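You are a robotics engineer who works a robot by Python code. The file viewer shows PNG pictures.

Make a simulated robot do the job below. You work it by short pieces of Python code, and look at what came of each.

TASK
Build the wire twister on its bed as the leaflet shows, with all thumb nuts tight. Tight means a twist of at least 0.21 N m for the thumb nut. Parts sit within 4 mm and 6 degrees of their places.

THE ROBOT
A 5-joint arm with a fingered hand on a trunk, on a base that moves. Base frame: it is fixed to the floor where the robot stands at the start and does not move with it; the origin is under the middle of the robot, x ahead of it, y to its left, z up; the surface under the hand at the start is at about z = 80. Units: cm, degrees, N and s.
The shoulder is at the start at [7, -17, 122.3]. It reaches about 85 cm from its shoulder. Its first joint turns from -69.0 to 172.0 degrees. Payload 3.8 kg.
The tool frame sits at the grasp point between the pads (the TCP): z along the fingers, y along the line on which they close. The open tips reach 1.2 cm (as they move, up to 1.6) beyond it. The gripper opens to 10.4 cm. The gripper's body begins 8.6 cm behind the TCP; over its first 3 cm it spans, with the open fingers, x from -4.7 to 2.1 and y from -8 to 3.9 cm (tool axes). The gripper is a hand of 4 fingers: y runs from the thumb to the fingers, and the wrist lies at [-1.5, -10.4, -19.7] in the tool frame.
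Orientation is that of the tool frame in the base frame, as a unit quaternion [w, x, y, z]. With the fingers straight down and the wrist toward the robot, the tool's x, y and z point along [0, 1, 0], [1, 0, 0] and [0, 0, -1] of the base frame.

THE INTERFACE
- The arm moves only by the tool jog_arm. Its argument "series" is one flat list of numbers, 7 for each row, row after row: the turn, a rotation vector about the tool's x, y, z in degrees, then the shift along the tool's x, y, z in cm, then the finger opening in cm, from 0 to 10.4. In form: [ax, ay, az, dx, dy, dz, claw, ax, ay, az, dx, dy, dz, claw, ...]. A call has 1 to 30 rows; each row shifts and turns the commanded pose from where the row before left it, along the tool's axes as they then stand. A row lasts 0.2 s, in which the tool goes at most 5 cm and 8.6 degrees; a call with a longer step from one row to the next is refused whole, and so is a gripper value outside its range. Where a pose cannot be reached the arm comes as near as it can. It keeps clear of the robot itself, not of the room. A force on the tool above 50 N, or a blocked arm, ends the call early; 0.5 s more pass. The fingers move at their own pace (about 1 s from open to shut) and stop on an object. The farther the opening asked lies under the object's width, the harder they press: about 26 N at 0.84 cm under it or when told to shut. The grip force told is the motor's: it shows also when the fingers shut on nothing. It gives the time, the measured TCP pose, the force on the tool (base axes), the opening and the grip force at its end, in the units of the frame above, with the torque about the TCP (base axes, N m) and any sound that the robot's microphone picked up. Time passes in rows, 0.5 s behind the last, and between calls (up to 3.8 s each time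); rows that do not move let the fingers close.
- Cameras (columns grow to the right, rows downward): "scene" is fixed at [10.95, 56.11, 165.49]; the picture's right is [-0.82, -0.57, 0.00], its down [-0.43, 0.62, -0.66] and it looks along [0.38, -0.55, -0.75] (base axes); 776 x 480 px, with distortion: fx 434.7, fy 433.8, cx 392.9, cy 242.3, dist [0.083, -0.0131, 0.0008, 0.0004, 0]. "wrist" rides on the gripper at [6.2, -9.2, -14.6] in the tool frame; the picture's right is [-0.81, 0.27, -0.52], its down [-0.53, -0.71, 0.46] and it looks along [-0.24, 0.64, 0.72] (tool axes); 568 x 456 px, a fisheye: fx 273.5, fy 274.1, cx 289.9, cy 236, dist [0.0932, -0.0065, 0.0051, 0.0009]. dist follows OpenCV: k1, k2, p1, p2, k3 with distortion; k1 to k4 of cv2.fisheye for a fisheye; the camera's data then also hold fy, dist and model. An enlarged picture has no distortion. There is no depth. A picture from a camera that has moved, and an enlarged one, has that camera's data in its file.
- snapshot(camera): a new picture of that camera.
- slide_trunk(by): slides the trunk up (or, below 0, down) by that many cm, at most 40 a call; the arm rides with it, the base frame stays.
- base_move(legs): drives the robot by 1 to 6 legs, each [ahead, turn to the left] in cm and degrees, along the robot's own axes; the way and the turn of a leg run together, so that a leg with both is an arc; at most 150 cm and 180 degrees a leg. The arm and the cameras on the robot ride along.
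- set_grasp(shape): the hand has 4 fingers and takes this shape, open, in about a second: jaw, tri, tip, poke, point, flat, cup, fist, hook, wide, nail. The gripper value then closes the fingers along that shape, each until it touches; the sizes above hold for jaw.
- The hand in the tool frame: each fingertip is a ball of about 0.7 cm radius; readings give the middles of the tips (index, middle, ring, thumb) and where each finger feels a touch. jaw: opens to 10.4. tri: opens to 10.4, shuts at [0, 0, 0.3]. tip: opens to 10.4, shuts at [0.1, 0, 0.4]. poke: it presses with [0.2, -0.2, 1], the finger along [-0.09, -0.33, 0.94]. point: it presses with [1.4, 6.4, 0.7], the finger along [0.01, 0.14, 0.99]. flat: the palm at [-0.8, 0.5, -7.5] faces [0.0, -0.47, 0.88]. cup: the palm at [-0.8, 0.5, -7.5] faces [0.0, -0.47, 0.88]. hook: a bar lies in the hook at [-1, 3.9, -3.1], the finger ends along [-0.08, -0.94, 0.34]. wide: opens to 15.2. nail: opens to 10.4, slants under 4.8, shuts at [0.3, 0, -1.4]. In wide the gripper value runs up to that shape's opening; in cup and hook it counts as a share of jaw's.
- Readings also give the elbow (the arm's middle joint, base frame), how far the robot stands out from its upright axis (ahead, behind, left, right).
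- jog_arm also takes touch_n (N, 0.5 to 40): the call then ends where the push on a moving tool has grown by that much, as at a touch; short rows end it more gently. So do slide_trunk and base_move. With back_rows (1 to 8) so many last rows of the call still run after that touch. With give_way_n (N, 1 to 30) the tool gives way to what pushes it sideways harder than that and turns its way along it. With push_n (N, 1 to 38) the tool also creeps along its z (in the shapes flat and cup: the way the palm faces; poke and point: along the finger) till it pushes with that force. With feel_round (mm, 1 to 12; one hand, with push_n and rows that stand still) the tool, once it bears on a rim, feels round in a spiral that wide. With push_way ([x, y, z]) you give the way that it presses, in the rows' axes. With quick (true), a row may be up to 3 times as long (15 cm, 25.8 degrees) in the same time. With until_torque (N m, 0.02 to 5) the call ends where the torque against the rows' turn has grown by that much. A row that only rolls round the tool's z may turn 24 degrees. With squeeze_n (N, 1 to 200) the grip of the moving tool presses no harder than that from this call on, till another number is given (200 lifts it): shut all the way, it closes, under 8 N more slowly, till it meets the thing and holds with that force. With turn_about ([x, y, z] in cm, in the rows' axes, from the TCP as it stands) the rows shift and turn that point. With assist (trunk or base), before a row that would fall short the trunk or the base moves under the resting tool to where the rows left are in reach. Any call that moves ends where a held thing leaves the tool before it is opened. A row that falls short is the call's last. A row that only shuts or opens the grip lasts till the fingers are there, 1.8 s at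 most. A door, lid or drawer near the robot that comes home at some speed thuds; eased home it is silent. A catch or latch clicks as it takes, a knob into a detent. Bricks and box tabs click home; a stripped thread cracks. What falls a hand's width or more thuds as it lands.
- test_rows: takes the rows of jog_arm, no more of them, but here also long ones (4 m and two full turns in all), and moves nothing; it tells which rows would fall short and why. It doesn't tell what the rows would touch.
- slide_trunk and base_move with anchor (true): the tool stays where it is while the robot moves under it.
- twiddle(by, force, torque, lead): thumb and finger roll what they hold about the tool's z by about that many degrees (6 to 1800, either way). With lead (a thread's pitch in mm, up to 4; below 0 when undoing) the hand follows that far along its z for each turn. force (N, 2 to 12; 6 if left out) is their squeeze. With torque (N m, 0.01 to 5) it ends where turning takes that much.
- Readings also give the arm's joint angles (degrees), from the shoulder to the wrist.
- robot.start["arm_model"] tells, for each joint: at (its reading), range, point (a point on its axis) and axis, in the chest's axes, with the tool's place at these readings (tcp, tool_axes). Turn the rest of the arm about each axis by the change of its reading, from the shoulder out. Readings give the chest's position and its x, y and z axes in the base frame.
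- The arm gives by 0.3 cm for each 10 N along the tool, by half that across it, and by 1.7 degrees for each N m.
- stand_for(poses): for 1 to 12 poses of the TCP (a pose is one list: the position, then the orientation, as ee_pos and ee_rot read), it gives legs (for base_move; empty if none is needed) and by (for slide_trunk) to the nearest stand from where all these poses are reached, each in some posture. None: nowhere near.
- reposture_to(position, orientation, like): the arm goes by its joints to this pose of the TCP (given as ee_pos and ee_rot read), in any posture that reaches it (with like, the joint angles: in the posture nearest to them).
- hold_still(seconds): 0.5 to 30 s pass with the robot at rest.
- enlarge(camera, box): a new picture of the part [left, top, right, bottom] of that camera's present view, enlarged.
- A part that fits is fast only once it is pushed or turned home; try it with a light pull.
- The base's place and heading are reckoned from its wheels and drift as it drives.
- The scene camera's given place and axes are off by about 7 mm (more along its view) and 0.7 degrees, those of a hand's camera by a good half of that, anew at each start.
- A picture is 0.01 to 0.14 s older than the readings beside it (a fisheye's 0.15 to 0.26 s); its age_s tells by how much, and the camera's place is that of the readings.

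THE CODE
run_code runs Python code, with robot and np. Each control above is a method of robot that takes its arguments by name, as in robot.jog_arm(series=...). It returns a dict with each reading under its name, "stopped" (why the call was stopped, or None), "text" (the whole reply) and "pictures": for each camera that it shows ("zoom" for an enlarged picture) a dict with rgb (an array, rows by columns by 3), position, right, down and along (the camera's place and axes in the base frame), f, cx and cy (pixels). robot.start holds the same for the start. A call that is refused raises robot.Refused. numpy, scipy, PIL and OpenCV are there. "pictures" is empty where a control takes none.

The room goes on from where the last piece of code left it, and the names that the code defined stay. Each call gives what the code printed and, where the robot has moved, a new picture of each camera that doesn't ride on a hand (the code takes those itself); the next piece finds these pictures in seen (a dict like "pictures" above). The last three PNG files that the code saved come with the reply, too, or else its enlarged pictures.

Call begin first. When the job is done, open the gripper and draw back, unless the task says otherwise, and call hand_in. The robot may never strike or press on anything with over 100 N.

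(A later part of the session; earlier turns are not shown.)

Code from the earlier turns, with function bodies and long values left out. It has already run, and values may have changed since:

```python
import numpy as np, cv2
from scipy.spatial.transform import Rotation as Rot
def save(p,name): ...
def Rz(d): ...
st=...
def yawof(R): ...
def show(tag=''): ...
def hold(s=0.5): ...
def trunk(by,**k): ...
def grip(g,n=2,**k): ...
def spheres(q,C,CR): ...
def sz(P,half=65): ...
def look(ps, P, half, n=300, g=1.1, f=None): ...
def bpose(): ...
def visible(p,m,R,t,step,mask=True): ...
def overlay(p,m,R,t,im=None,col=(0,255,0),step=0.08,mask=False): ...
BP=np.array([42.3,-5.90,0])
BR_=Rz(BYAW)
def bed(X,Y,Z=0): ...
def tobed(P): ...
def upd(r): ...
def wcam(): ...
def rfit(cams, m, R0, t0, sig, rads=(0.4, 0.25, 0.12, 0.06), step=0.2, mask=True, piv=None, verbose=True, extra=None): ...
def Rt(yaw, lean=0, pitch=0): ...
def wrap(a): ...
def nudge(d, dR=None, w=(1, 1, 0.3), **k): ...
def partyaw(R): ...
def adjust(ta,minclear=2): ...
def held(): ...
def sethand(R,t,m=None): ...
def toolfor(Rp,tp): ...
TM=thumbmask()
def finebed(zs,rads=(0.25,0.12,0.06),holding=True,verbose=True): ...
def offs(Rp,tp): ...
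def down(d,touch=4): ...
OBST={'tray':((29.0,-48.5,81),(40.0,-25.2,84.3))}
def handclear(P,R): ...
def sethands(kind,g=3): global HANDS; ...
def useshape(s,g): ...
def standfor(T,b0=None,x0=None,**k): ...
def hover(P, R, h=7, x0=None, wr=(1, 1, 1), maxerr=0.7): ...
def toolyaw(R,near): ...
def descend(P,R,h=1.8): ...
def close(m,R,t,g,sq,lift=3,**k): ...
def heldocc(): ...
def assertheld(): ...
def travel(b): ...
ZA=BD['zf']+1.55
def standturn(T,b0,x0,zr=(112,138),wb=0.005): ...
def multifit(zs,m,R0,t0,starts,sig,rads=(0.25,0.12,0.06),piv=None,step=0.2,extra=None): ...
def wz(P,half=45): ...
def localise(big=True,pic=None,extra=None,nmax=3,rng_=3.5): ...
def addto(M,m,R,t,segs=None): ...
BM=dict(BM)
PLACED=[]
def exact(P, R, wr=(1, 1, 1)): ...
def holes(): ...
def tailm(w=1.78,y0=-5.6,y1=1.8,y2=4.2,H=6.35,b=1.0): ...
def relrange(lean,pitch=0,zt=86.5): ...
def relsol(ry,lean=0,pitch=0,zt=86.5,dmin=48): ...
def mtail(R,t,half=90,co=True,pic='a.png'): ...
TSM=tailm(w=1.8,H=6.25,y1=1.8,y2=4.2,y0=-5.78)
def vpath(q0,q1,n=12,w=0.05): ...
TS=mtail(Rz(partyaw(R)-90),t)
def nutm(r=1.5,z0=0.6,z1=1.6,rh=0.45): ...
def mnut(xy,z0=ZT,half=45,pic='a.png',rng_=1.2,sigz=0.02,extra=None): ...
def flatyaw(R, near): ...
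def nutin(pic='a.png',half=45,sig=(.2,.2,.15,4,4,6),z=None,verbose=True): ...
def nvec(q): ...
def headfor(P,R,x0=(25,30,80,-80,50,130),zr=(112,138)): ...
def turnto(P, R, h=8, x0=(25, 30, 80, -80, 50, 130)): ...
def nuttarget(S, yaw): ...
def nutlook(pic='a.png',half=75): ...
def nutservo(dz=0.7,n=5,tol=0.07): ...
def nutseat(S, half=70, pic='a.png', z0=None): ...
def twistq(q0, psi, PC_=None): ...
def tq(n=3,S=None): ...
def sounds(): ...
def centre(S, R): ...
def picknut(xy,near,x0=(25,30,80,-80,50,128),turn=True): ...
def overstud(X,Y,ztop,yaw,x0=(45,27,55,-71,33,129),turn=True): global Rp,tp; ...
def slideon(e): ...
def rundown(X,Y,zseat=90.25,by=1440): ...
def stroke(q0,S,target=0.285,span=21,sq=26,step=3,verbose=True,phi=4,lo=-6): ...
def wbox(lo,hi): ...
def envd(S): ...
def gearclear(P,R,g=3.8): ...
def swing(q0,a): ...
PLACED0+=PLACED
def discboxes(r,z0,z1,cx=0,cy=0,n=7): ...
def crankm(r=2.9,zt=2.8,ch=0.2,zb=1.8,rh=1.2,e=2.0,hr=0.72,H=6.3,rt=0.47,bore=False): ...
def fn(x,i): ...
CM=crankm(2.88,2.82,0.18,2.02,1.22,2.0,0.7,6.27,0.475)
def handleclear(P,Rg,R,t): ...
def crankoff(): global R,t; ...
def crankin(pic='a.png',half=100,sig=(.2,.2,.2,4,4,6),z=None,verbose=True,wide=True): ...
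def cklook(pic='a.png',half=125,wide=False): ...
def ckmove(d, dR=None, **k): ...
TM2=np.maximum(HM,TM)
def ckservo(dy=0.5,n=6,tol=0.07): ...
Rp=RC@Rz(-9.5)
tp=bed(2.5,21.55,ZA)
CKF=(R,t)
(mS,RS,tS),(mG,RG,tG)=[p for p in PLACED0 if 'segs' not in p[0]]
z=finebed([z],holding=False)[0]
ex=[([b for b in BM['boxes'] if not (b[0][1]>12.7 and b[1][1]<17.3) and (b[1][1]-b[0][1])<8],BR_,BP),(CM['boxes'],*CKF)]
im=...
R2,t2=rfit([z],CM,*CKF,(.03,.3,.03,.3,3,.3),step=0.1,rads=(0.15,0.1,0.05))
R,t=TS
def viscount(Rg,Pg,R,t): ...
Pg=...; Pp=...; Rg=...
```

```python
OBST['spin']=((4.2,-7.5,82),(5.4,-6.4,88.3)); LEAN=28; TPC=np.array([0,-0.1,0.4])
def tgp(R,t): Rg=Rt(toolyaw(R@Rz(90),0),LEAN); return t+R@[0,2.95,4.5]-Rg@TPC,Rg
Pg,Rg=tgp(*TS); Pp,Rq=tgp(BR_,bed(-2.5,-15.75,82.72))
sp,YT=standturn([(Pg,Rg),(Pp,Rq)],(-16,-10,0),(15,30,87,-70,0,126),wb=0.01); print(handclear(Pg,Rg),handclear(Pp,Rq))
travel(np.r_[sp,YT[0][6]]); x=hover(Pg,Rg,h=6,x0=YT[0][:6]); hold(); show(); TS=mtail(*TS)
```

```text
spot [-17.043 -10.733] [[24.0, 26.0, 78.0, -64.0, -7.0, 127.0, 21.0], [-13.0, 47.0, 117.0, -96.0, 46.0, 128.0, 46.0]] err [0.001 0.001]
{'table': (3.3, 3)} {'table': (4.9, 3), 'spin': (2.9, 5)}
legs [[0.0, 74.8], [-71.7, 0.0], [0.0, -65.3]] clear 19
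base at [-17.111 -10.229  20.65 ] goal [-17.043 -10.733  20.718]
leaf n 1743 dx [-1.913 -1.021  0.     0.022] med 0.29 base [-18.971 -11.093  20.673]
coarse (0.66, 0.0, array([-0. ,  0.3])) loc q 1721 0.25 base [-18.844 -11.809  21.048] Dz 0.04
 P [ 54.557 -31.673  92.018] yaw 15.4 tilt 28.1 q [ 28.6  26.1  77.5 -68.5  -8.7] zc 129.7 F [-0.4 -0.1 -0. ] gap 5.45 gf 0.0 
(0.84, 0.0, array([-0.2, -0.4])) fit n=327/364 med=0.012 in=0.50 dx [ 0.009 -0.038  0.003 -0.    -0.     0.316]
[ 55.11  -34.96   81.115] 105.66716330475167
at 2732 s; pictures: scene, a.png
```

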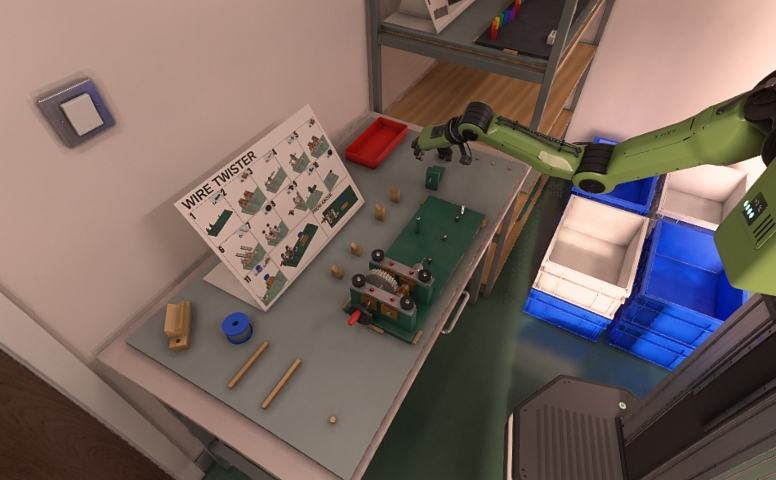

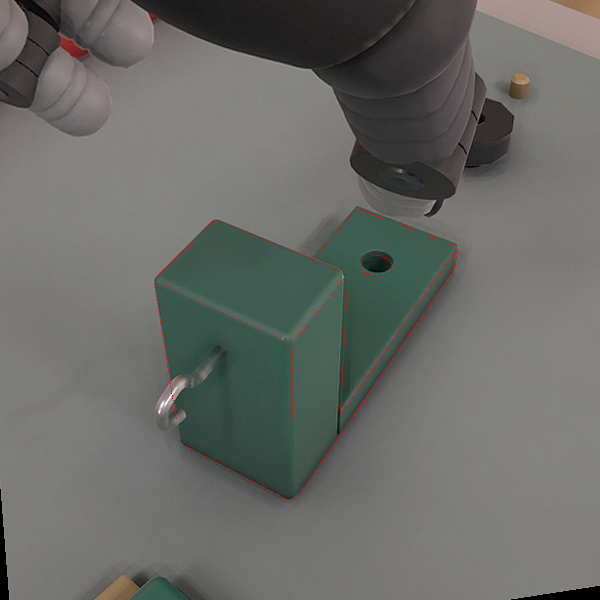

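```python
R,t=TS; Pg,Rg=tgp(R,t); descend(Pg,Rg); close(TSM,R,t,0.0,13,lift=1.0); hold(2); show()
def tailin(pic='a.png',z=None,sig=(.2,.2,.15,3,3,3),wide=True,verbose=True):
    R,t=held(); c=t+R@[0,1.5,2.5]; z=wz(c,100) if z is None else z; R,t=held(); c=t+R@[0,3,4.5]
    sts=[np.r_[st.R[:,1]*y,st.R[:,1]*a+[0,0,b]] for y in ((0,-0.2) if wide else (0,)) for a in (-2,0,2) for b in (-2,0,2)]
    R,t=multifit([dict(z,hm=TM)],TSM,R,t,sts,sig,rads=(0.2,0.1,0.06),piv=c,step=0.15); sethand(R,t,TSM)
    st.im=overlay(look(z,t+R@[0,1,2.5],7,700,g=1.4),TSM,R,t,col=(255,0,0))
    if pic: save(st.im,pic)
    if verbose: print('pinch on part',(R.T@(st.P+st.R@TPC-t)).round(2),'tilt',np.degrees(np.arctan2(R[:2,2],R[2,2])).round(1),'yaw %.1f'%partyaw(R),'q %d %.2f'%(st.fitq[0],st.fitq[3]))
tailin(); hold(4); tailin(wide=False)
```

```text
grasp err [-0.007  0.042  0.009] [ 0.007  0.026 -0.768]
closed P [ 54.476 -31.845  85.758] yaw 14.9 tilt 28.0 q [ 28.1  26.2  77.9 -68.5  -8.1] zc 123.7 F [-0.2 -0.3  0.1] gap 3.08 gf 13.1 touch: [[0.87, 1.63, 0.33], [-0.95, 1.69, 0.41], -, [0.08, -2.03, 0.26]]
F [ 0.11 -0.46 -2.65] tips [[0.87, 2.07, 0.41], [-0.8, 2.18, 0.35], [-2.59, -0.35, -6.62], [0.03, -2.54, 0.3]]
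 P [ 54.376 -31.843  86.838] yaw 14.9 tilt 28.1 q [ 28.4  26.3  78.2 -69.2  -8.2] zc 124.3 F [ 0.   0.1 -2.1] gap 3.02 gf 13.2 touch: [[0.95, 1.6, 0.39], [-0.89, 1.73, 0.38], -, [0.17, -2.04, 0.22]]
pinch on part [0.24 3.07 4.48] tilt [ 1.  -2.2] yaw 106.5 q 208 0.66
pinch on part [0.22 3.12 4.54] tilt [ 0.8 -2.6] yaw 106.4 q 221 0.66
at 2745 s; pictures: scene, a.png
```

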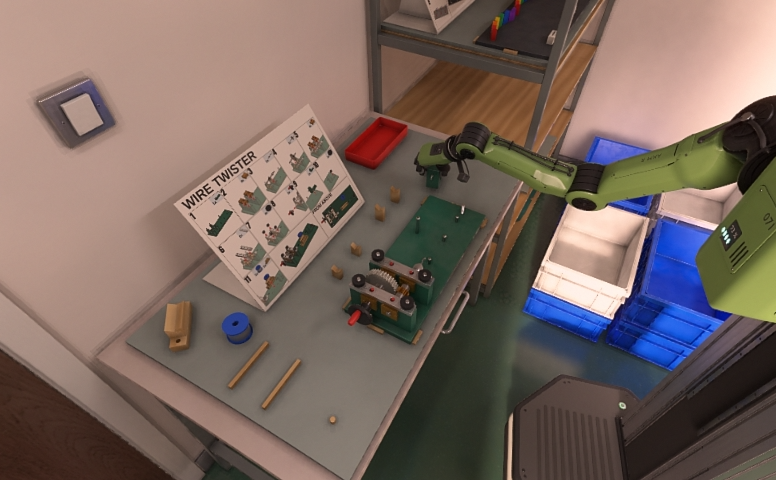

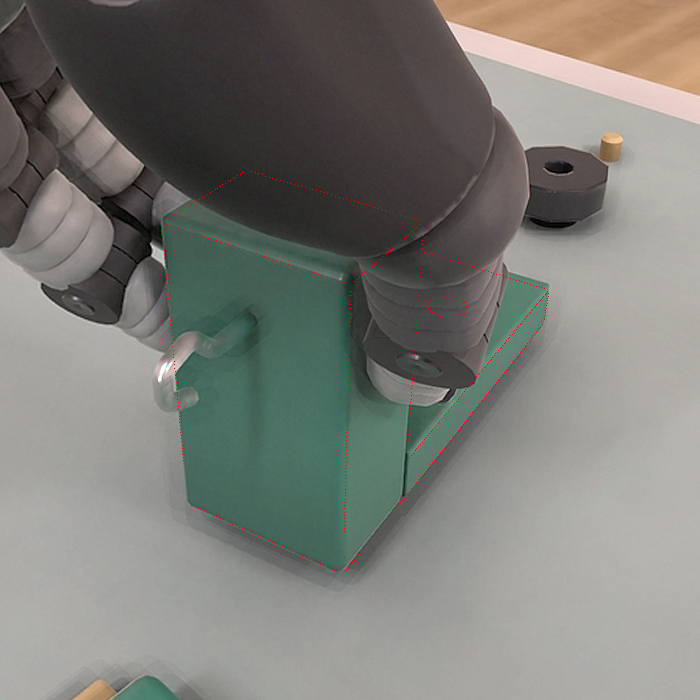

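```python
open('lib45.py','w').write('''
def tsholes():
    R,t=held(); return np.array([(t+R@[0,y,0]-tp-Rp@[0,y,0])@BR_ for y in (0,-3.71)])
def tslook(pic='a.png',half=125):
    z=wz(held()[1]+BR_@[0,2,0],half); z=finebed([dict(z,hm=TM2)],verbose=False)[0]; q=st.fitq
    tailin(pic=None,z=z,sig=(.1,.1,.1,2,2,2),wide=False,verbose=False); e,a=offs(Rp,tp)
    print('ang',a.round(1),'holes',tsholes().round(2).tolist(),'bed %d %.2f'%(q[0],q[3]),'part %.2f'%st.fitq[3],'F',st.F.round(1))
    c=look(z,held()[1]+[0,0,0.5],9,800,g=1.3); im=overlay(c,BM,BR_,BP); st.im=overlay(c,st.m,*held(),im=im,col=(255,0,0)); st.z=z
    if pic: save(st.im,pic)
    return e,a
''')
exec(open('lib45.py').read())
trunk(11); Rp=BR_.copy(); tp=bed(-2.5,-15.755,82.72); P,R_=toolfor(Rp,tp)
y,err=headfor(P,R_,x0=YT[1][:6]); print(y,err); assert err<0.5
adjust([wrap(y[6]-bpose()[2]),0]); assertheld(); x=hover(P,R_,h=9,x0=y[:6]); hold(); localise(big=True,extra=heldocc(),rng_=2.0); tailin(); show()
P,R_=toolfor(Rp,tp); x=hover(P,R_,h=5,x0=x); hold(); e,a=tslook()
s=sz(tp+[0,0,4],40); save(overlay(look(s,tp+[0,0,4],8,700,g=1.3),TSM,*held(),col=(255,0,0)),'b.png')
```

```text
[-17.113  48.96  108.487 -92.42   54.096 131.758  52.708] 0.00025520394128192053
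coarse (0.67, 0.0, array([-0.05,  0.4 ])) loc q 280 0.49 base [-18.75  -11.549  52.234] Dz 0.03
pinch on part [0.29 3.07 4.51] tilt [-0.4 -2.7] yaw 94.4 q 207 0.60
 P [ 41.23  -18.906  96.556] yaw 2.3 tilt 31.0 q [-17.9  49.4 108.2 -91.8  54.9] zc 141.1 F [ 0.  -0.5 -2.5] gap 2.84 gf 13.3 touch: [[0.92, 1.58, 0.39], [-0.77, 1.68, 0.47], -, [0.02, -2.04, 0.31]]
ang [0.7 0.2 0.3] holes [[0.18, 0.28, 4.9], [0.2, 0.28, 4.86]] bed 226 0.59 part 0.52 F [-0.1  0.3 -2.2]
at 2759 s; pictures: scene, a.png, b.png
```

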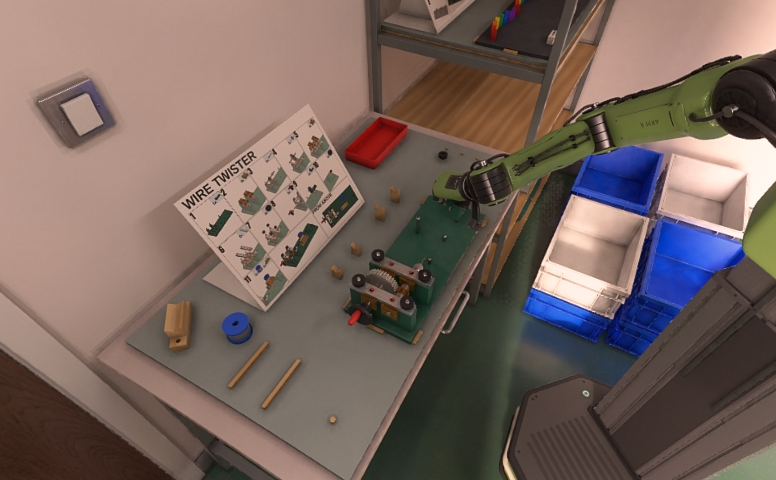

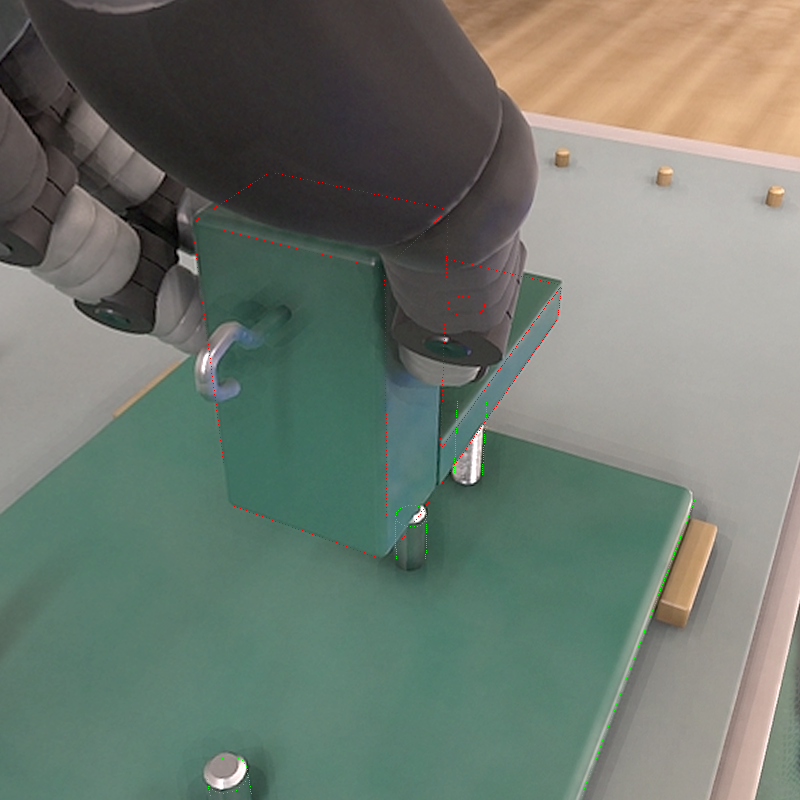

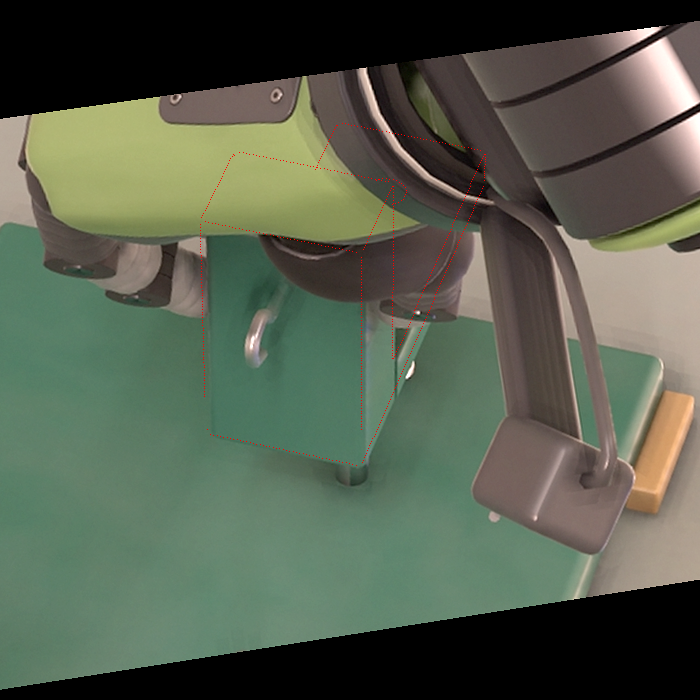

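```python
def tsservo(dz=3.5,n=7,tol=0.08):
    for i in range(n):
        e,a=tslook(); H=tsholes()
        if (np.abs(H[1,:2]).max()<tol and np.abs(H[0,:2]).max()<tol*1.6 and abs(H[1,2]-dz)<0.25) or i==n-1: break
        R,t=held(); dR=Rot.from_matrix(Rp@R.T).as_rotvec()*0.7; dR=Rot.from_rotvec(dR).as_matrix(); h=t+R@[0,-2.5,0]; tgt=tp+Rp@[0,-2.5,dz]; tgt=h+(tgt-h)*[0.85,0.85,1]
        exact(tgt+dR@(st.P-h),dR@st.R); hold()
    return e,a
e,a=tsservo()
s=sz(tp+[0,0,4],40); save(overlay(look(s,tp+[0,0,4],8,700,g=1.3),TSM,*held(),col=(255,0,0)),'b.png')
```

```text
ang [0.6 0.3 0.2] holes [[0.19, 0.26, 4.89], [0.21, 0.26, 4.85]] bed 222 0.59 part 0.51 F [-0.1  0.3 -2.2]
ang [1.4 0.5 0.1] holes [[-0.01, 0.06, 3.49], [-0.01, 0.06, 3.39]] bed 170 0.66 part 0.50 F [ 0.1  0.2 -2.6]
at 2762 s; pictures: scene, a.png, b.png
```

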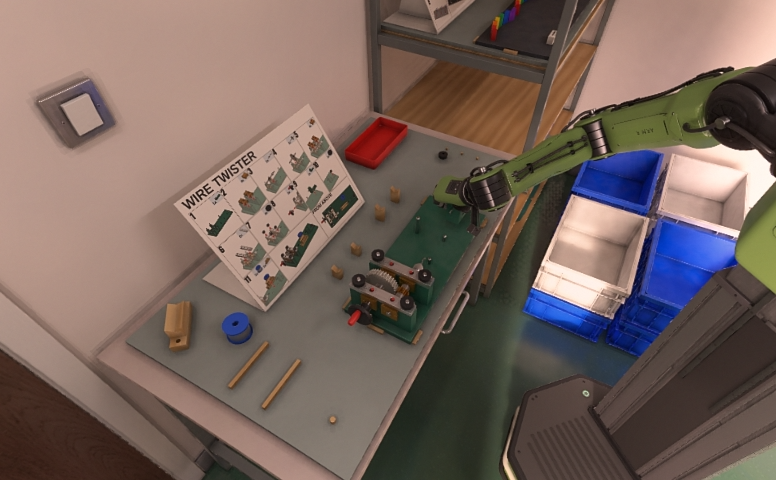

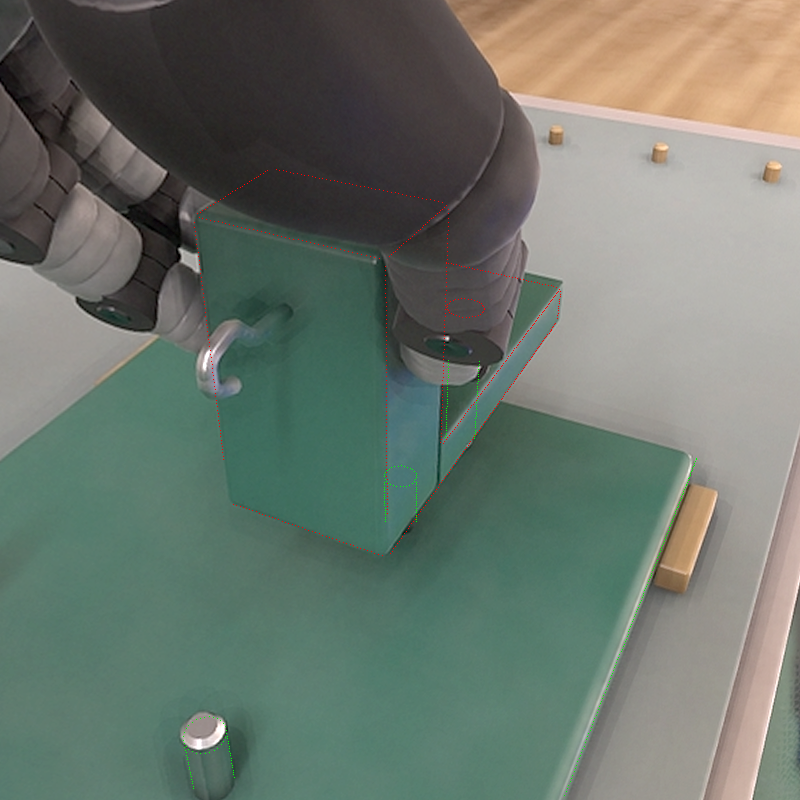

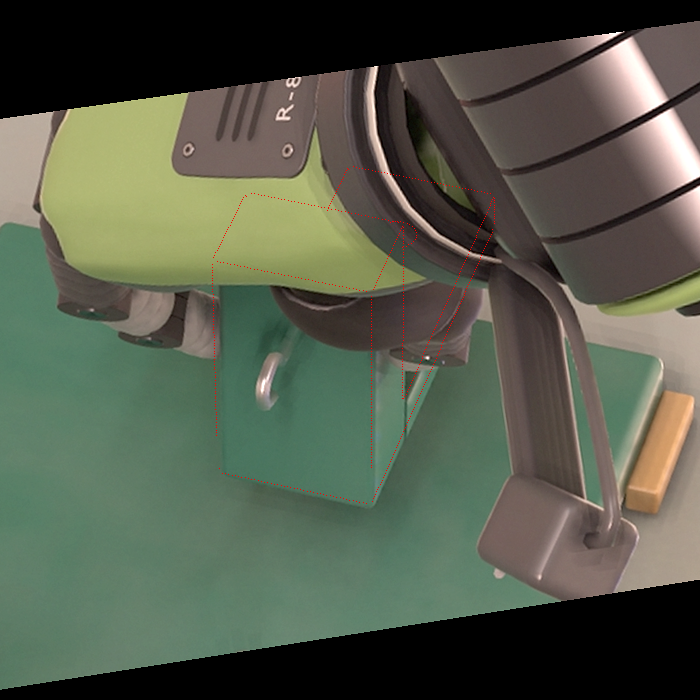

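```python
r=trunk(-1.1,touch_n=2); print(r['stopped']); hold(); e,a=tslook(); show()
s=sz(tp+[0,0,4],40); save(overlay(look(s,tp+[0,0,4],8,700,g=1.3),TSM,*held(),col=(255,0,0)),'b.png')
```

```text
None
ang [0.5 0.1 0.3] holes [[0.07, -0.02, 2.42], [0.08, -0.02, 2.39]] bed 167 0.67 part 0.47 F [ 0.4  0.  -2.1]
 P [ 41.148 -18.503  89.987] yaw 2.2 tilt 33.9 q [-15.3  49.8 110.7 -98.3  51.4] zc 131.8 F [ 0.4  0.  -2.1] gap 2.83 gf 12.8 touch: [[0.89, 1.65, 0.47], [-0.83, 1.7, 0.37], -, [0.06, -1.99, 0.3]]
at 2764 s; pictures: scene, a.png, b.png
```

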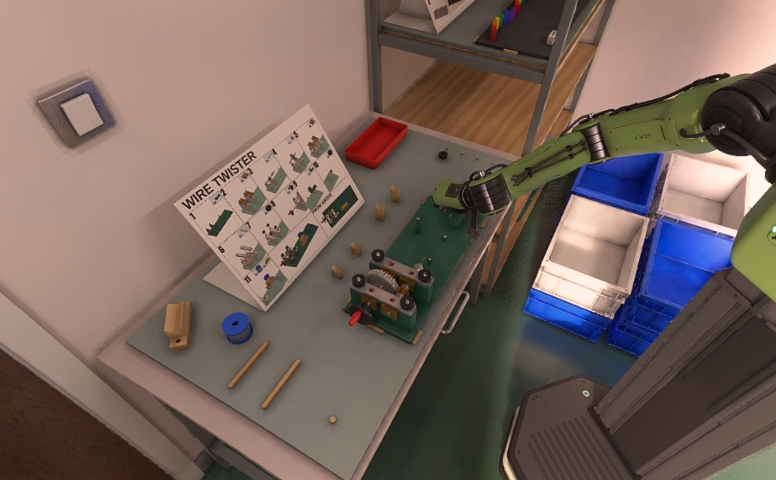

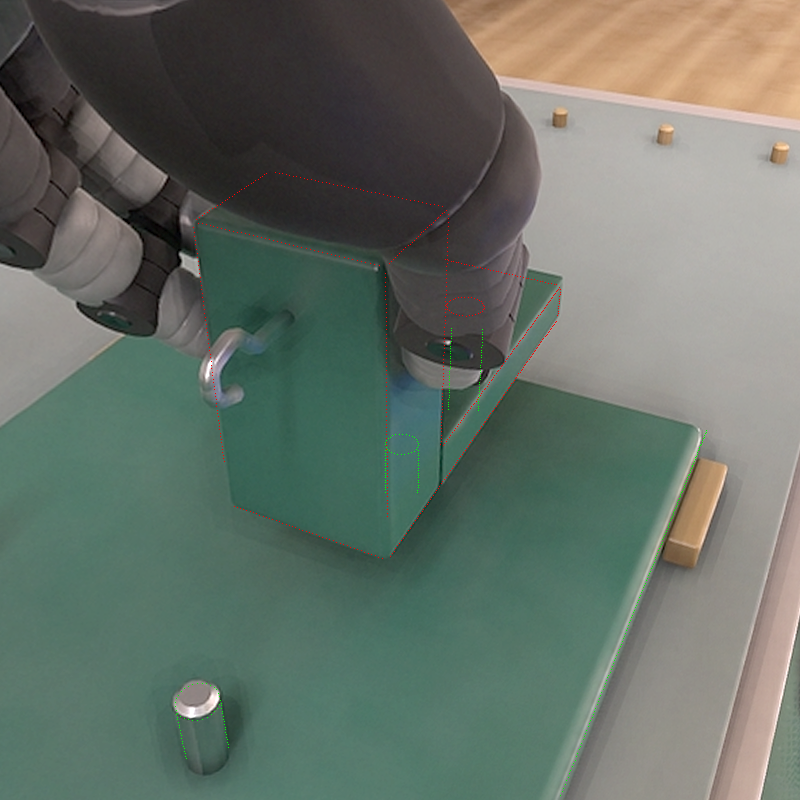

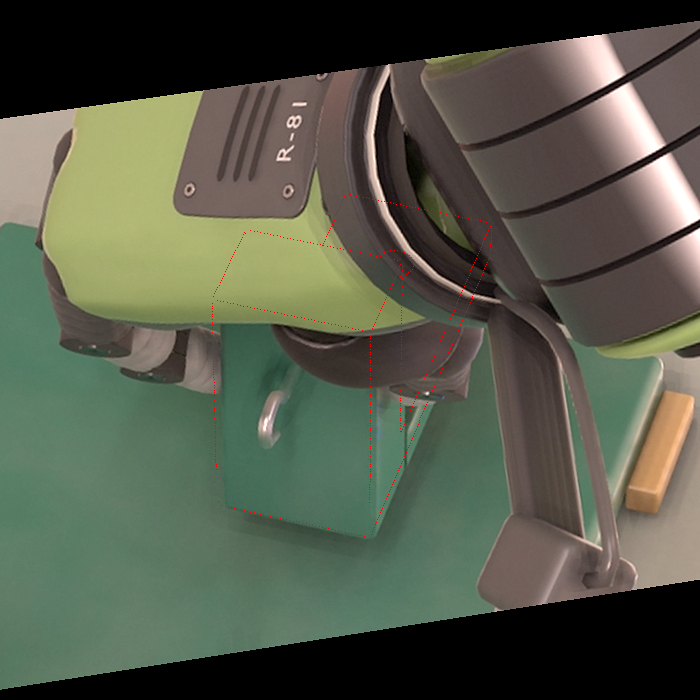

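```python
R,t=held(); z=wz(t+R@[0,1.5,2.5],100); R,t=held(); c=t+R@[0,3,4.5]
R,t=multifit([dict(z,hm=TM)],TSM,R,t,[np.r_[0,0,0,BR_@[a,0,b]] for a in (0,-2,-4,-6) for b in (-2,0,2)],(.15,.15,.1,3,3,3),rads=(0.2,0.1,0.06),piv=c,step=0.15); sethand(R,t); print(offs(Rp,tp),tsholes(),st.fitq)
r=trunk(-1.0,touch_n=2); print(r['stopped']); hold(); e,a=tslook(); show()
```

```text
(array([ 0.051, -0.092,  2.419]), array([-0.58 , -0.132,  0.256])) [[ 0.051 -0.092  2.419]
 [ 0.068 -0.092  2.457]] (202, np.int64(214), 0.00997733059145535, 0.5700934579439252)
None
ang [ 0.1 -0.7 -0.1] holes [[0.1, -0.13, 1.41], [0.1, -0.13, 1.4]] bed 154 0.73 part 0.53 F [ 1.4 -0.1 -1.8]
 P [ 41.113 -18.551  89.065] yaw 2.2 tilt 33.8 q [-15.5  49.9 110.7 -98.2  51.6] zc 131.1 F [ 1.4 -0.1 -1.8] gap 2.83 gf 13.0 touch: [[0.88, 1.62, 0.43], [-0.87, 1.7, 0.4], -, [0.05, -2.01, 0.27]]
at 2766 s; pictures: scene, a.png
```

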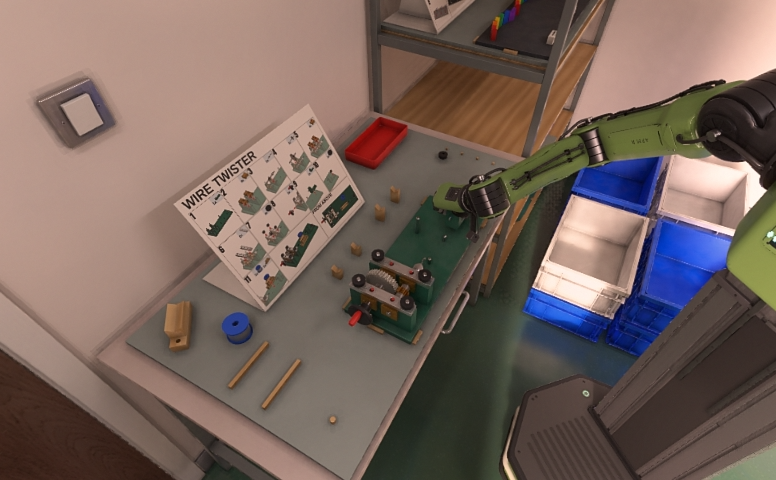

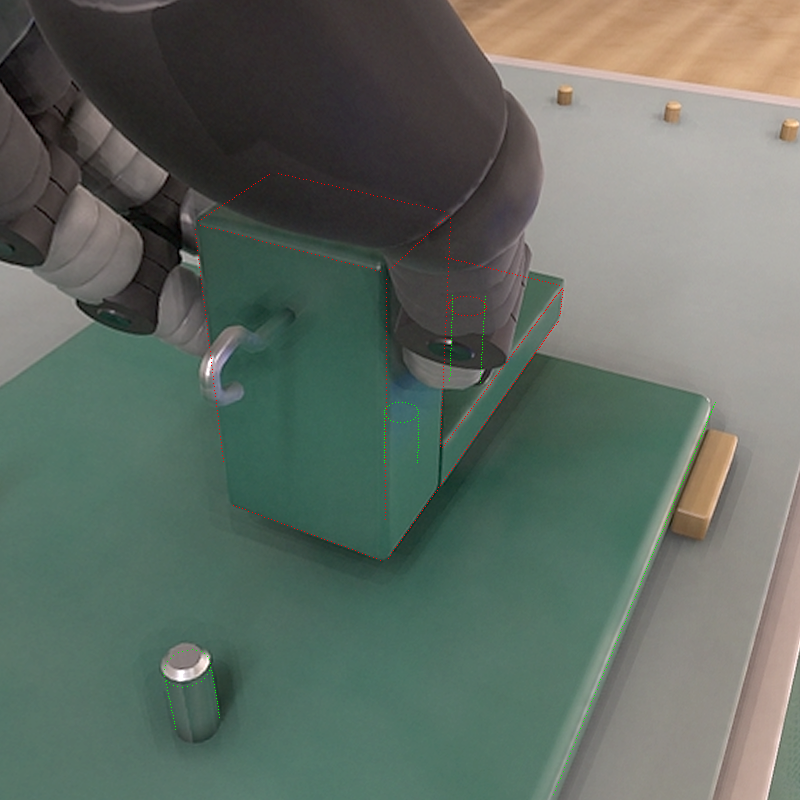

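```python
r=trunk(-1.7,touch_n=5); print(r['stopped'],sounds()); hold(); e,a=tslook(); show()
if e[2]<0.2:
    grip(5.0,3); st.m=None; r=trunk(3,touch_n=3); print(r['stopped']); trunk(5); hold()
    z=wz(tp+[0,0,2],100); PLACED.append((TSM,Rp,tp)); z=finebed([z],holding=False)[0]; PLACED.pop()
    R,t=rfit([z],TSM,Rp,tp,(.1,.1,.3,2,2,2),rads=(0.25,0.12,0.06),step=0.15); print(tobed(t),np.degrees(Rot.from_matrix(R@Rp.T).as_rotvec()))
    save(overlay(look(z,tp+[0,0,2],8,700,g=1.3),TSM,Rp,tp,col=(255,0,0)),'b.png')
```

```text
the force on the tool changed by as much as was asked; the commanded pose is now the measured one []
ang [-0.8 -0.5  1.1] holes [[0.21, -0.19, -0.02], [0.29, -0.19, 0.03]] bed 153 0.76 part 0.60 F [ 0.6  0.4 -0.9]
 P [ 41.17  -18.451  87.51 ] yaw 2.2 tilt 34.0 q [-15.1  49.9 110.7 -98.5  51.3] zc 129.2 F [ 0.6  0.4 -0.9] gap 2.83 gf 13.1 touch: [[0.61, 1.57, 0.4], [-0.91, 1.65, 0.33], -, [-0.05, -2.02, 0.29]]
None
fit n=141/150 med=0.008 in=0.65 dx [-0.113  0.15   0.     0.     0.     0.173]
fit n=358/393 med=0.021 in=0.36 dx [-0.006  0.101  0.261 -0.18  -1.245 -0.867]
[ -2.498 -15.654  82.981] [-0.18  -1.245 -0.867]
at 2775 s; pictures: scene, a.png, b.png
```

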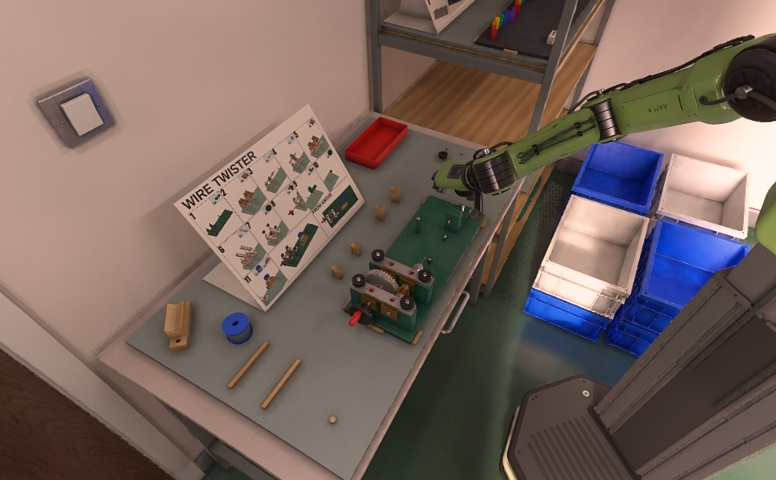

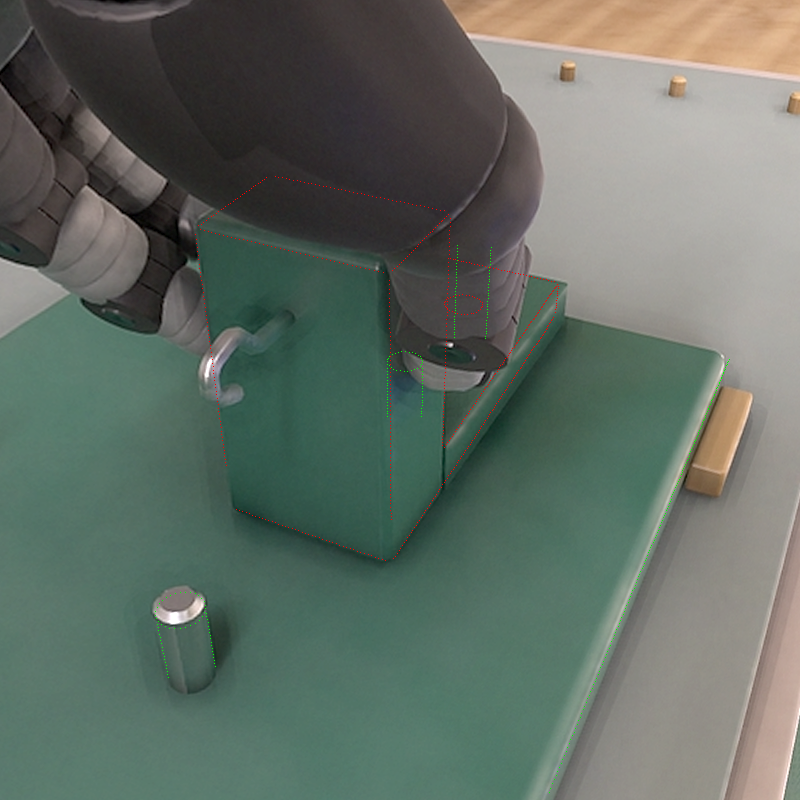

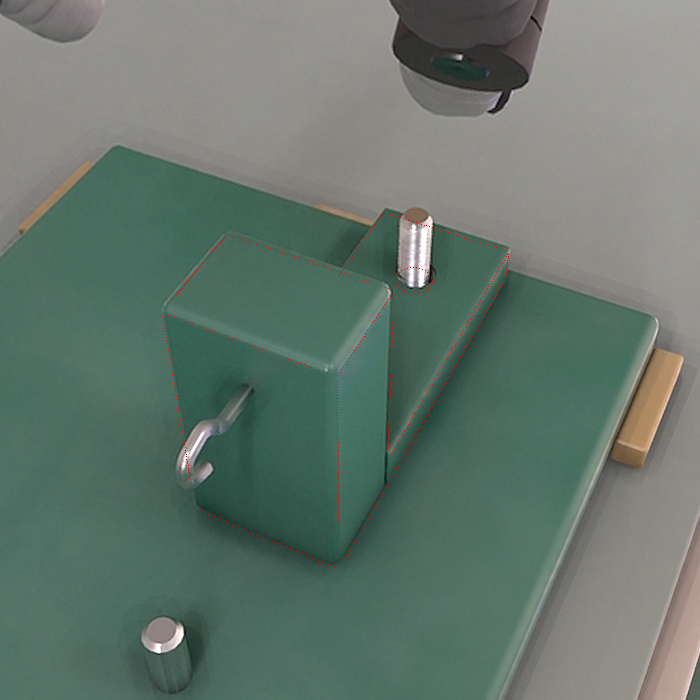

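```python
addto(BM,TSM,Rp,tp); BM['circs']=BM['circs']+[((-2.5,-19.47,85.8),(0,0,1),0.3)]
OBST['tail']=((-4.4,-14.1,82),(-0.6,-8.9,89.1))
print([c for c in BM['cyls'] if c[0][1]<-15])
trunk(6); useshape('tip',4.4)
T5=(np.array([58.5,-46,82.6]),Rt(-25)); print(handclear(*T5))
b,Y=standfor([T5],b0=(0,-15,0),x0=(30,15,70,-70,20,125)); travel(b); picknut((58.5,-46),-25,x0=Y[0],turn=False); show()
```

```text
[((-2.499212622435202, -15.753707150292156, 82.82499441881689), (-2.499212622435202, -15.753707150292156, 84.33851750779668), 0.3844153049672741), ((-2.499212622435202, -19.474526852796895, 82.82499441881689), (-2.499212622435202, -19.474526852796895, 85.6), 0.3970198784715022)]
{'table': (0.3, 3)}
stand [  0.4 -15.7  -0.1] gap 8.7 [[18.0, 15.0, 86.0, -70.0, 25.0, 129.0]] err 0.00
legs [[0.0, -64.1], [19.6, 0.0], [0.0, 11.7]] clear 10
base at [ -0.155 -16.136  -0.049] goal [  0.414 -15.688  -0.052]
leaf n 815 dx [0.461 1.283 0.    0.836] med 0.30 base [  0.101 -15.517   0.764]
nut (0.78, -18.0, array([-0.28,  0.28])) [ 58.251 -45.744  81.119] yaw -20.5 q 140 0.54
turn 7.0 ahead 3.1 gap 5.9 [[9.0, 27.0, 101.0, -84.0, 48.0, 125.0]] err [0.006]
nut (0.8, -18.0, array([0.  , 0.24])) [ 58.211 -45.468  81.117] yaw -21.4 q 127 0.35
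grasp err [ 0.055 -0.044 -0.048] [ 0.176 -0.424  0.527]
closed P [ 58.256 -45.502  82.549] yaw -38.0 tilt 0.5 q [  7.8  26.9 100.8 -82.6  48.5] zc 125.8 F [0.2 0.2 0. ] gap 2.41 gf 7.1 touch: [[0.05, 1.4, 0.38], -, -, [0.12, -1.55, 0.24]]
F [-0.3   0.15 -0.42] tips [[0.0, 1.88, 0.38], [-0.83, -0.29, -5.76], [-2.48, -0.45, -6.5], [0.0, -2.1, 0.26]]
nut in hand [ 0.02 -0.21  0.43] axis in tool [0.9 0.8] q 116 0.70 tips [[0.0, 1.88, 0.38], [0.0, -2.1, 0.26]]
 P [ 58.305 -45.482  83.976] yaw -38.0 tilt 0.4 q [  8.1  26.9 101.1 -83.1  48.4] zc 127.1 F [-0.2 -0.2  0. ] gap 2.41 gf 6.2 touch: [[-0.05, 1.29, 0.38], -, -, [0.11, -1.47, 0.31]]
at 2808 s; pictures: scene, a.png, b.png
```

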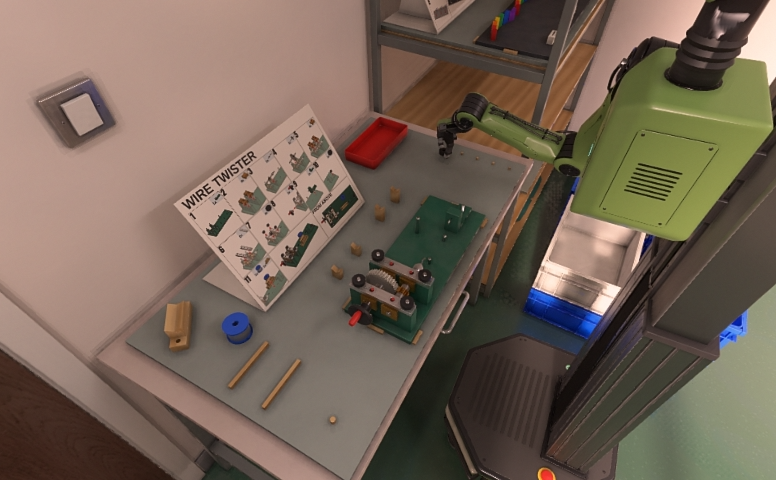

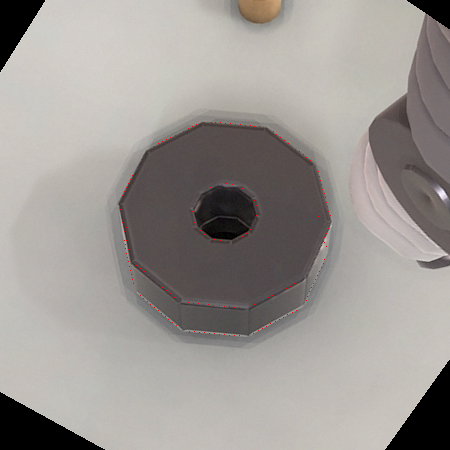

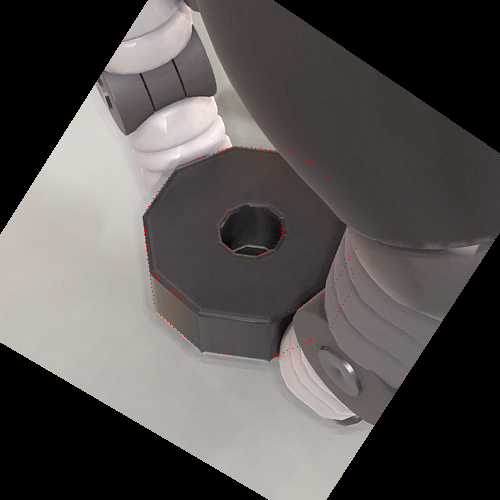

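```python
trunk(14); S5=bed(-2.5,-19.47,84.85); b,Y=standfor([(S5+[0,0,0.4],Rt(-14))],b0=(-20,-6,8),x0=(20,15,95,-82,22,126))
sethands('tip',3.8)
for p in (34,20,8,-10,-19):
    q,l,err=twistq(Y[0][:5],p); S_=spheres(q,np.r_[b[:2],Y[0][5]],Rz(b[2])); print(p,round(l,1),round(err,2),{k:(round(float(v.min()),1),int(v.argmin())) for k,v in envd(S_).items() if v.min()<4})
travel(b); e,a=overstud(-2.5,-19.47,85.8,-14,x0=Y[0],turn=False)
```

```text
stand [-20.4  -5.7   8.1] gap 23.3 [[18.0, 14.0, 89.0, -73.0, 22.0, 129.0]] err 0.00
34 -22.8 0.0 {'table': (2.9, 9), 'tail': (2.0, 12)}
20 -12.9 0.0 {'table': (2.9, 9), 'tail': (3.6, 17)}
8 -5.2 0.0 {'table': (2.9, 9), 'tail': (3.6, 8)}
-10 7.0 0.0 {'table': (2.9, 9), 'tail': (3.0, 8)}
-19 14.6 0.0 {'table': (2.9, 9), 'tail': (2.7, 7)}
legs [[0.0, -22.5], [-32.6, 0.0], [0.0, 22.7], [8.0, 0.0]] clear 8
base at [-19.982  -5.84    9.003] goal [-20.443  -5.736   8.067]
leaf n 1935 dx [-0.559 -0.256  0.    -0.248] med 0.41 base [-20.372  -5.941   8.755]
coarse (0.62, 0.0, array([-0.15,  0.3 ])) loc q 2252 0.30 base [-20.176  -6.168   8.899] Dz 0.07
coarse (0.8, -0.5, array([0.25, 0.25])) loc q 667 0.49 base [-20.429  -6.851   9.359] Dz 0.04
nut in hand [ 0.05 -0.19  0.46] axis in tool [0.9 0.1] q 112 0.72 tips [[0.0, 1.88, 0.38], [0.12, -1.99, 0.25]]
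 P [ 41.441 -25.614  89.865] yaw -13.8 tilt 0.8 q [ 16.9  13.8  87.2 -69.4  23.4] zc 136.1 F [0.3 0.3 0. ] gap 2.33 gf 6.9 touch: [[0.06, 1.43, 0.39], -, -, [0.07, -1.55, 0.32]]
off [-0.    0.    2.63] ang [-0.7  0.1  3.5] bed 187 0.50 part 0.67 F [0.3 0.3 0. ]
off [-0.05  0.05  0.76] ang [-0.3 -0.3  2.7] bed 154 0.49 part 0.65 F [ 0.  -0.1 -0.3]
off [-0.03  0.12  0.77] ang [ 0.3  0.3 -3.2] bed 149 0.42 part 0.60 F [ 0.   0.  -0.2]
off [ 0.06 -0.11  0.53] ang [-0.7  0.3  0. ] bed 154 0.40 part 0.66 F [ 0.1 -0.1 -0.3]
off [ 0.01 -0.02  0.69] ang [-0.1 -0.2  0.1] bed 153 0.44 part 0.67 F [ 0.1 -0.5 -0. ]
at 2832 s; pictures: scene, a.png
```

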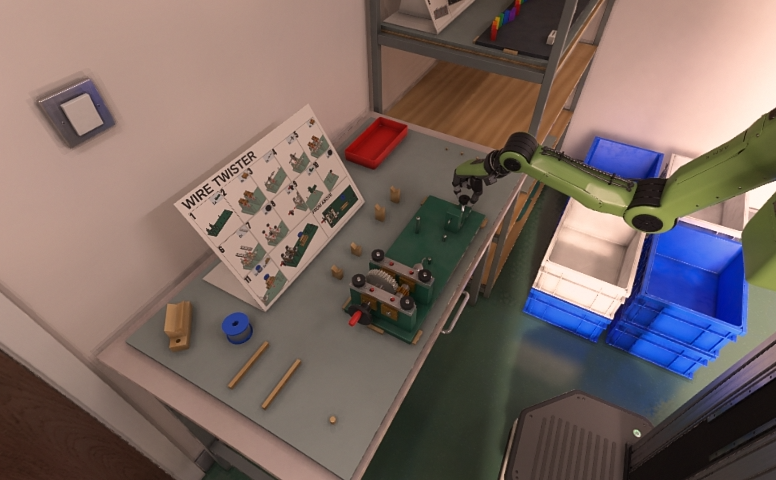

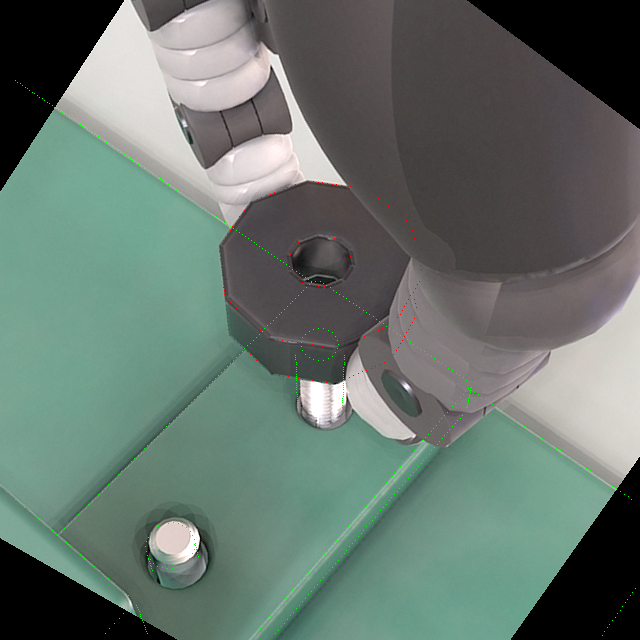

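```python
e=down(e[2]+0.9,touch=2)
if not st.r['stopped']: e=down(0.7,touch=2)
hold(); e,a=nutlook()
if e[2]<-1.25 and np.hypot(*e[:2])<0.22:
    st.m=None; r=upd(robot.twiddle(by=1440,lead=1.0,force=6,torque=0.15)); show(); hold(); nutseat(bed(-2.5,-19.47,83.8))
```

```text
down: off [ 0.04 -0.13 -0.48] F [ 0.7 -0.7 -0.6] T [-0.04 -0.03  0.04] stop
off [ 0.15 -0.11 -0.5 ] ang [-2.  -0.5 -0. ] bed 137 0.37 part 0.65 F [ 0.3 -0.9 -0.6]
at 2835 s; pictures: scene, a.png
```

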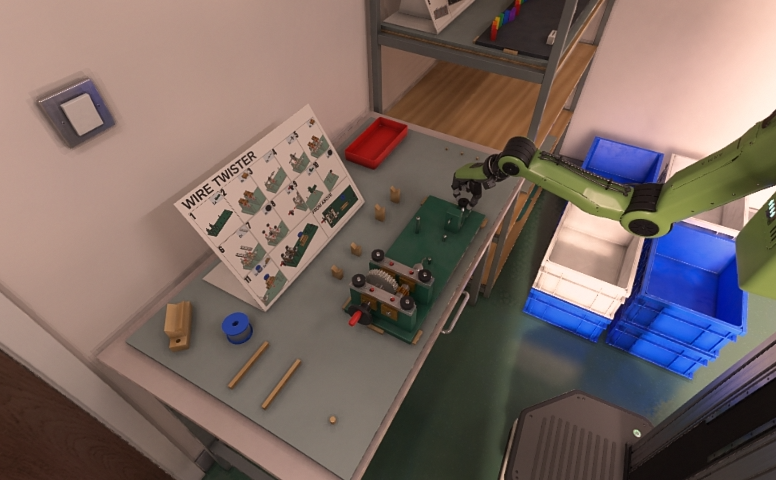

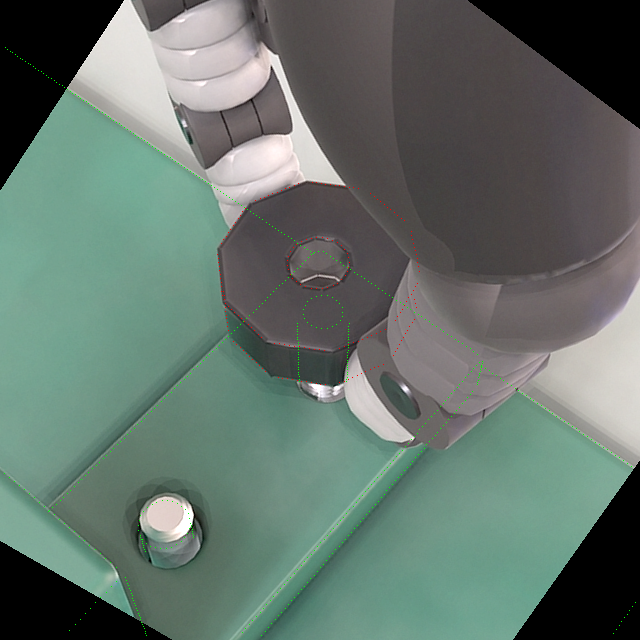

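```python
e=down(1.15,touch=3); hold(); e,a=nutlook(); show()
```

```text
down: off [ 0.06 -0.15 -1.45] F [ 1.4 -2.4  0.2] T [-0.02 -0.02 -0.01] 
off [ 0.18 -0.23 -1.55] ang [-1.2 -0.7  0.4] bed 134 0.35 part 0.69 F [ 1.2 -2.2  0.8]
 P [ 41.563 -25.649  85.862] yaw -14.9 tilt 1.3 q [ 16.8  13.9  87.  -69.   24.4] zc 132.0 F [ 1.2 -2.2  0.8] gap 2.31 gf 7.0 touch: [[-0.12, 1.33, 0.4], -, -, [0.02, -1.42, 0.34]]
at 2836 s; pictures: scene, a.png
```

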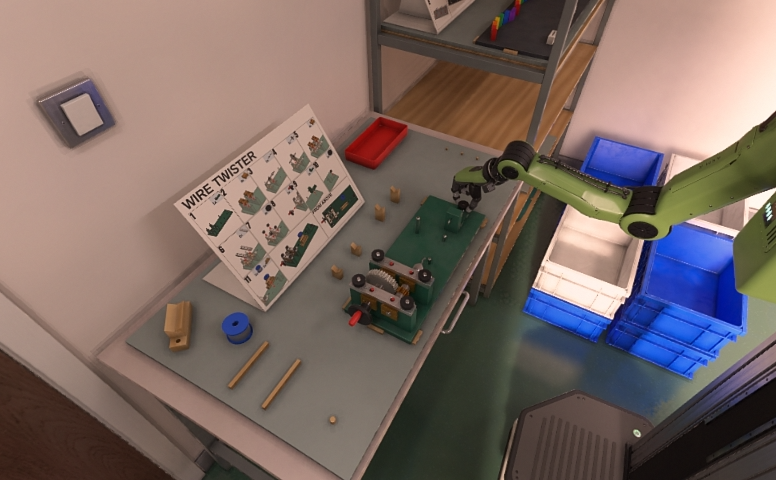

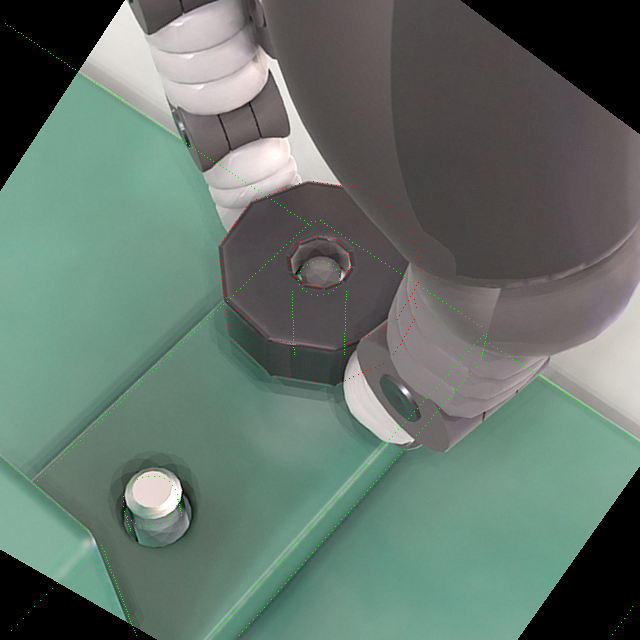

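```python
nudge([0.05,-0.08,-0.05]); hold(); show(); tn=held()[1]; print(tobed(tn))
st.m=None; r=upd(robot.twiddle(by=1440,lead=1.0,force=6,torque=0.15)); show(); hold(); Rn,tn=nutseat(bed(-2.33,-19.68,83.8))
```

```text
P [ 41.45  -25.623  85.773] yaw -15.0 tilt 1.3 q [ 16.8  13.9  86.8 -68.8  24.4] zc 132.0 F [ 0.9 -1.4  2.2] gap 2.42 gf 6.4 touch: [[-0.14, 1.36, 0.41], -, -, [0.12, -1.41, 0.25]]
[ -2.439 -19.668  84.164]
 P [ 41.533 -25.522  85.313] yaw -15.0 tilt 1.4 q [ 16.8  13.8  85.9 -68.   24.4] zc 132.0 F [-0.2  0.1  0.1] gap 2.52 gf 4.1 touch: [[0.21, 1.24, 0.49], -, -, [-0.1, -1.56, 0.29]] | fingers rolled: 1123.0 | strokes: 29 | stopped: the wrist has no room to roll
nut at [ -2.33 -19.68  83.67] yaw -15.9 bed 0.43 part 110 0.73
at 2901 s; pictures: scene, a.png
```

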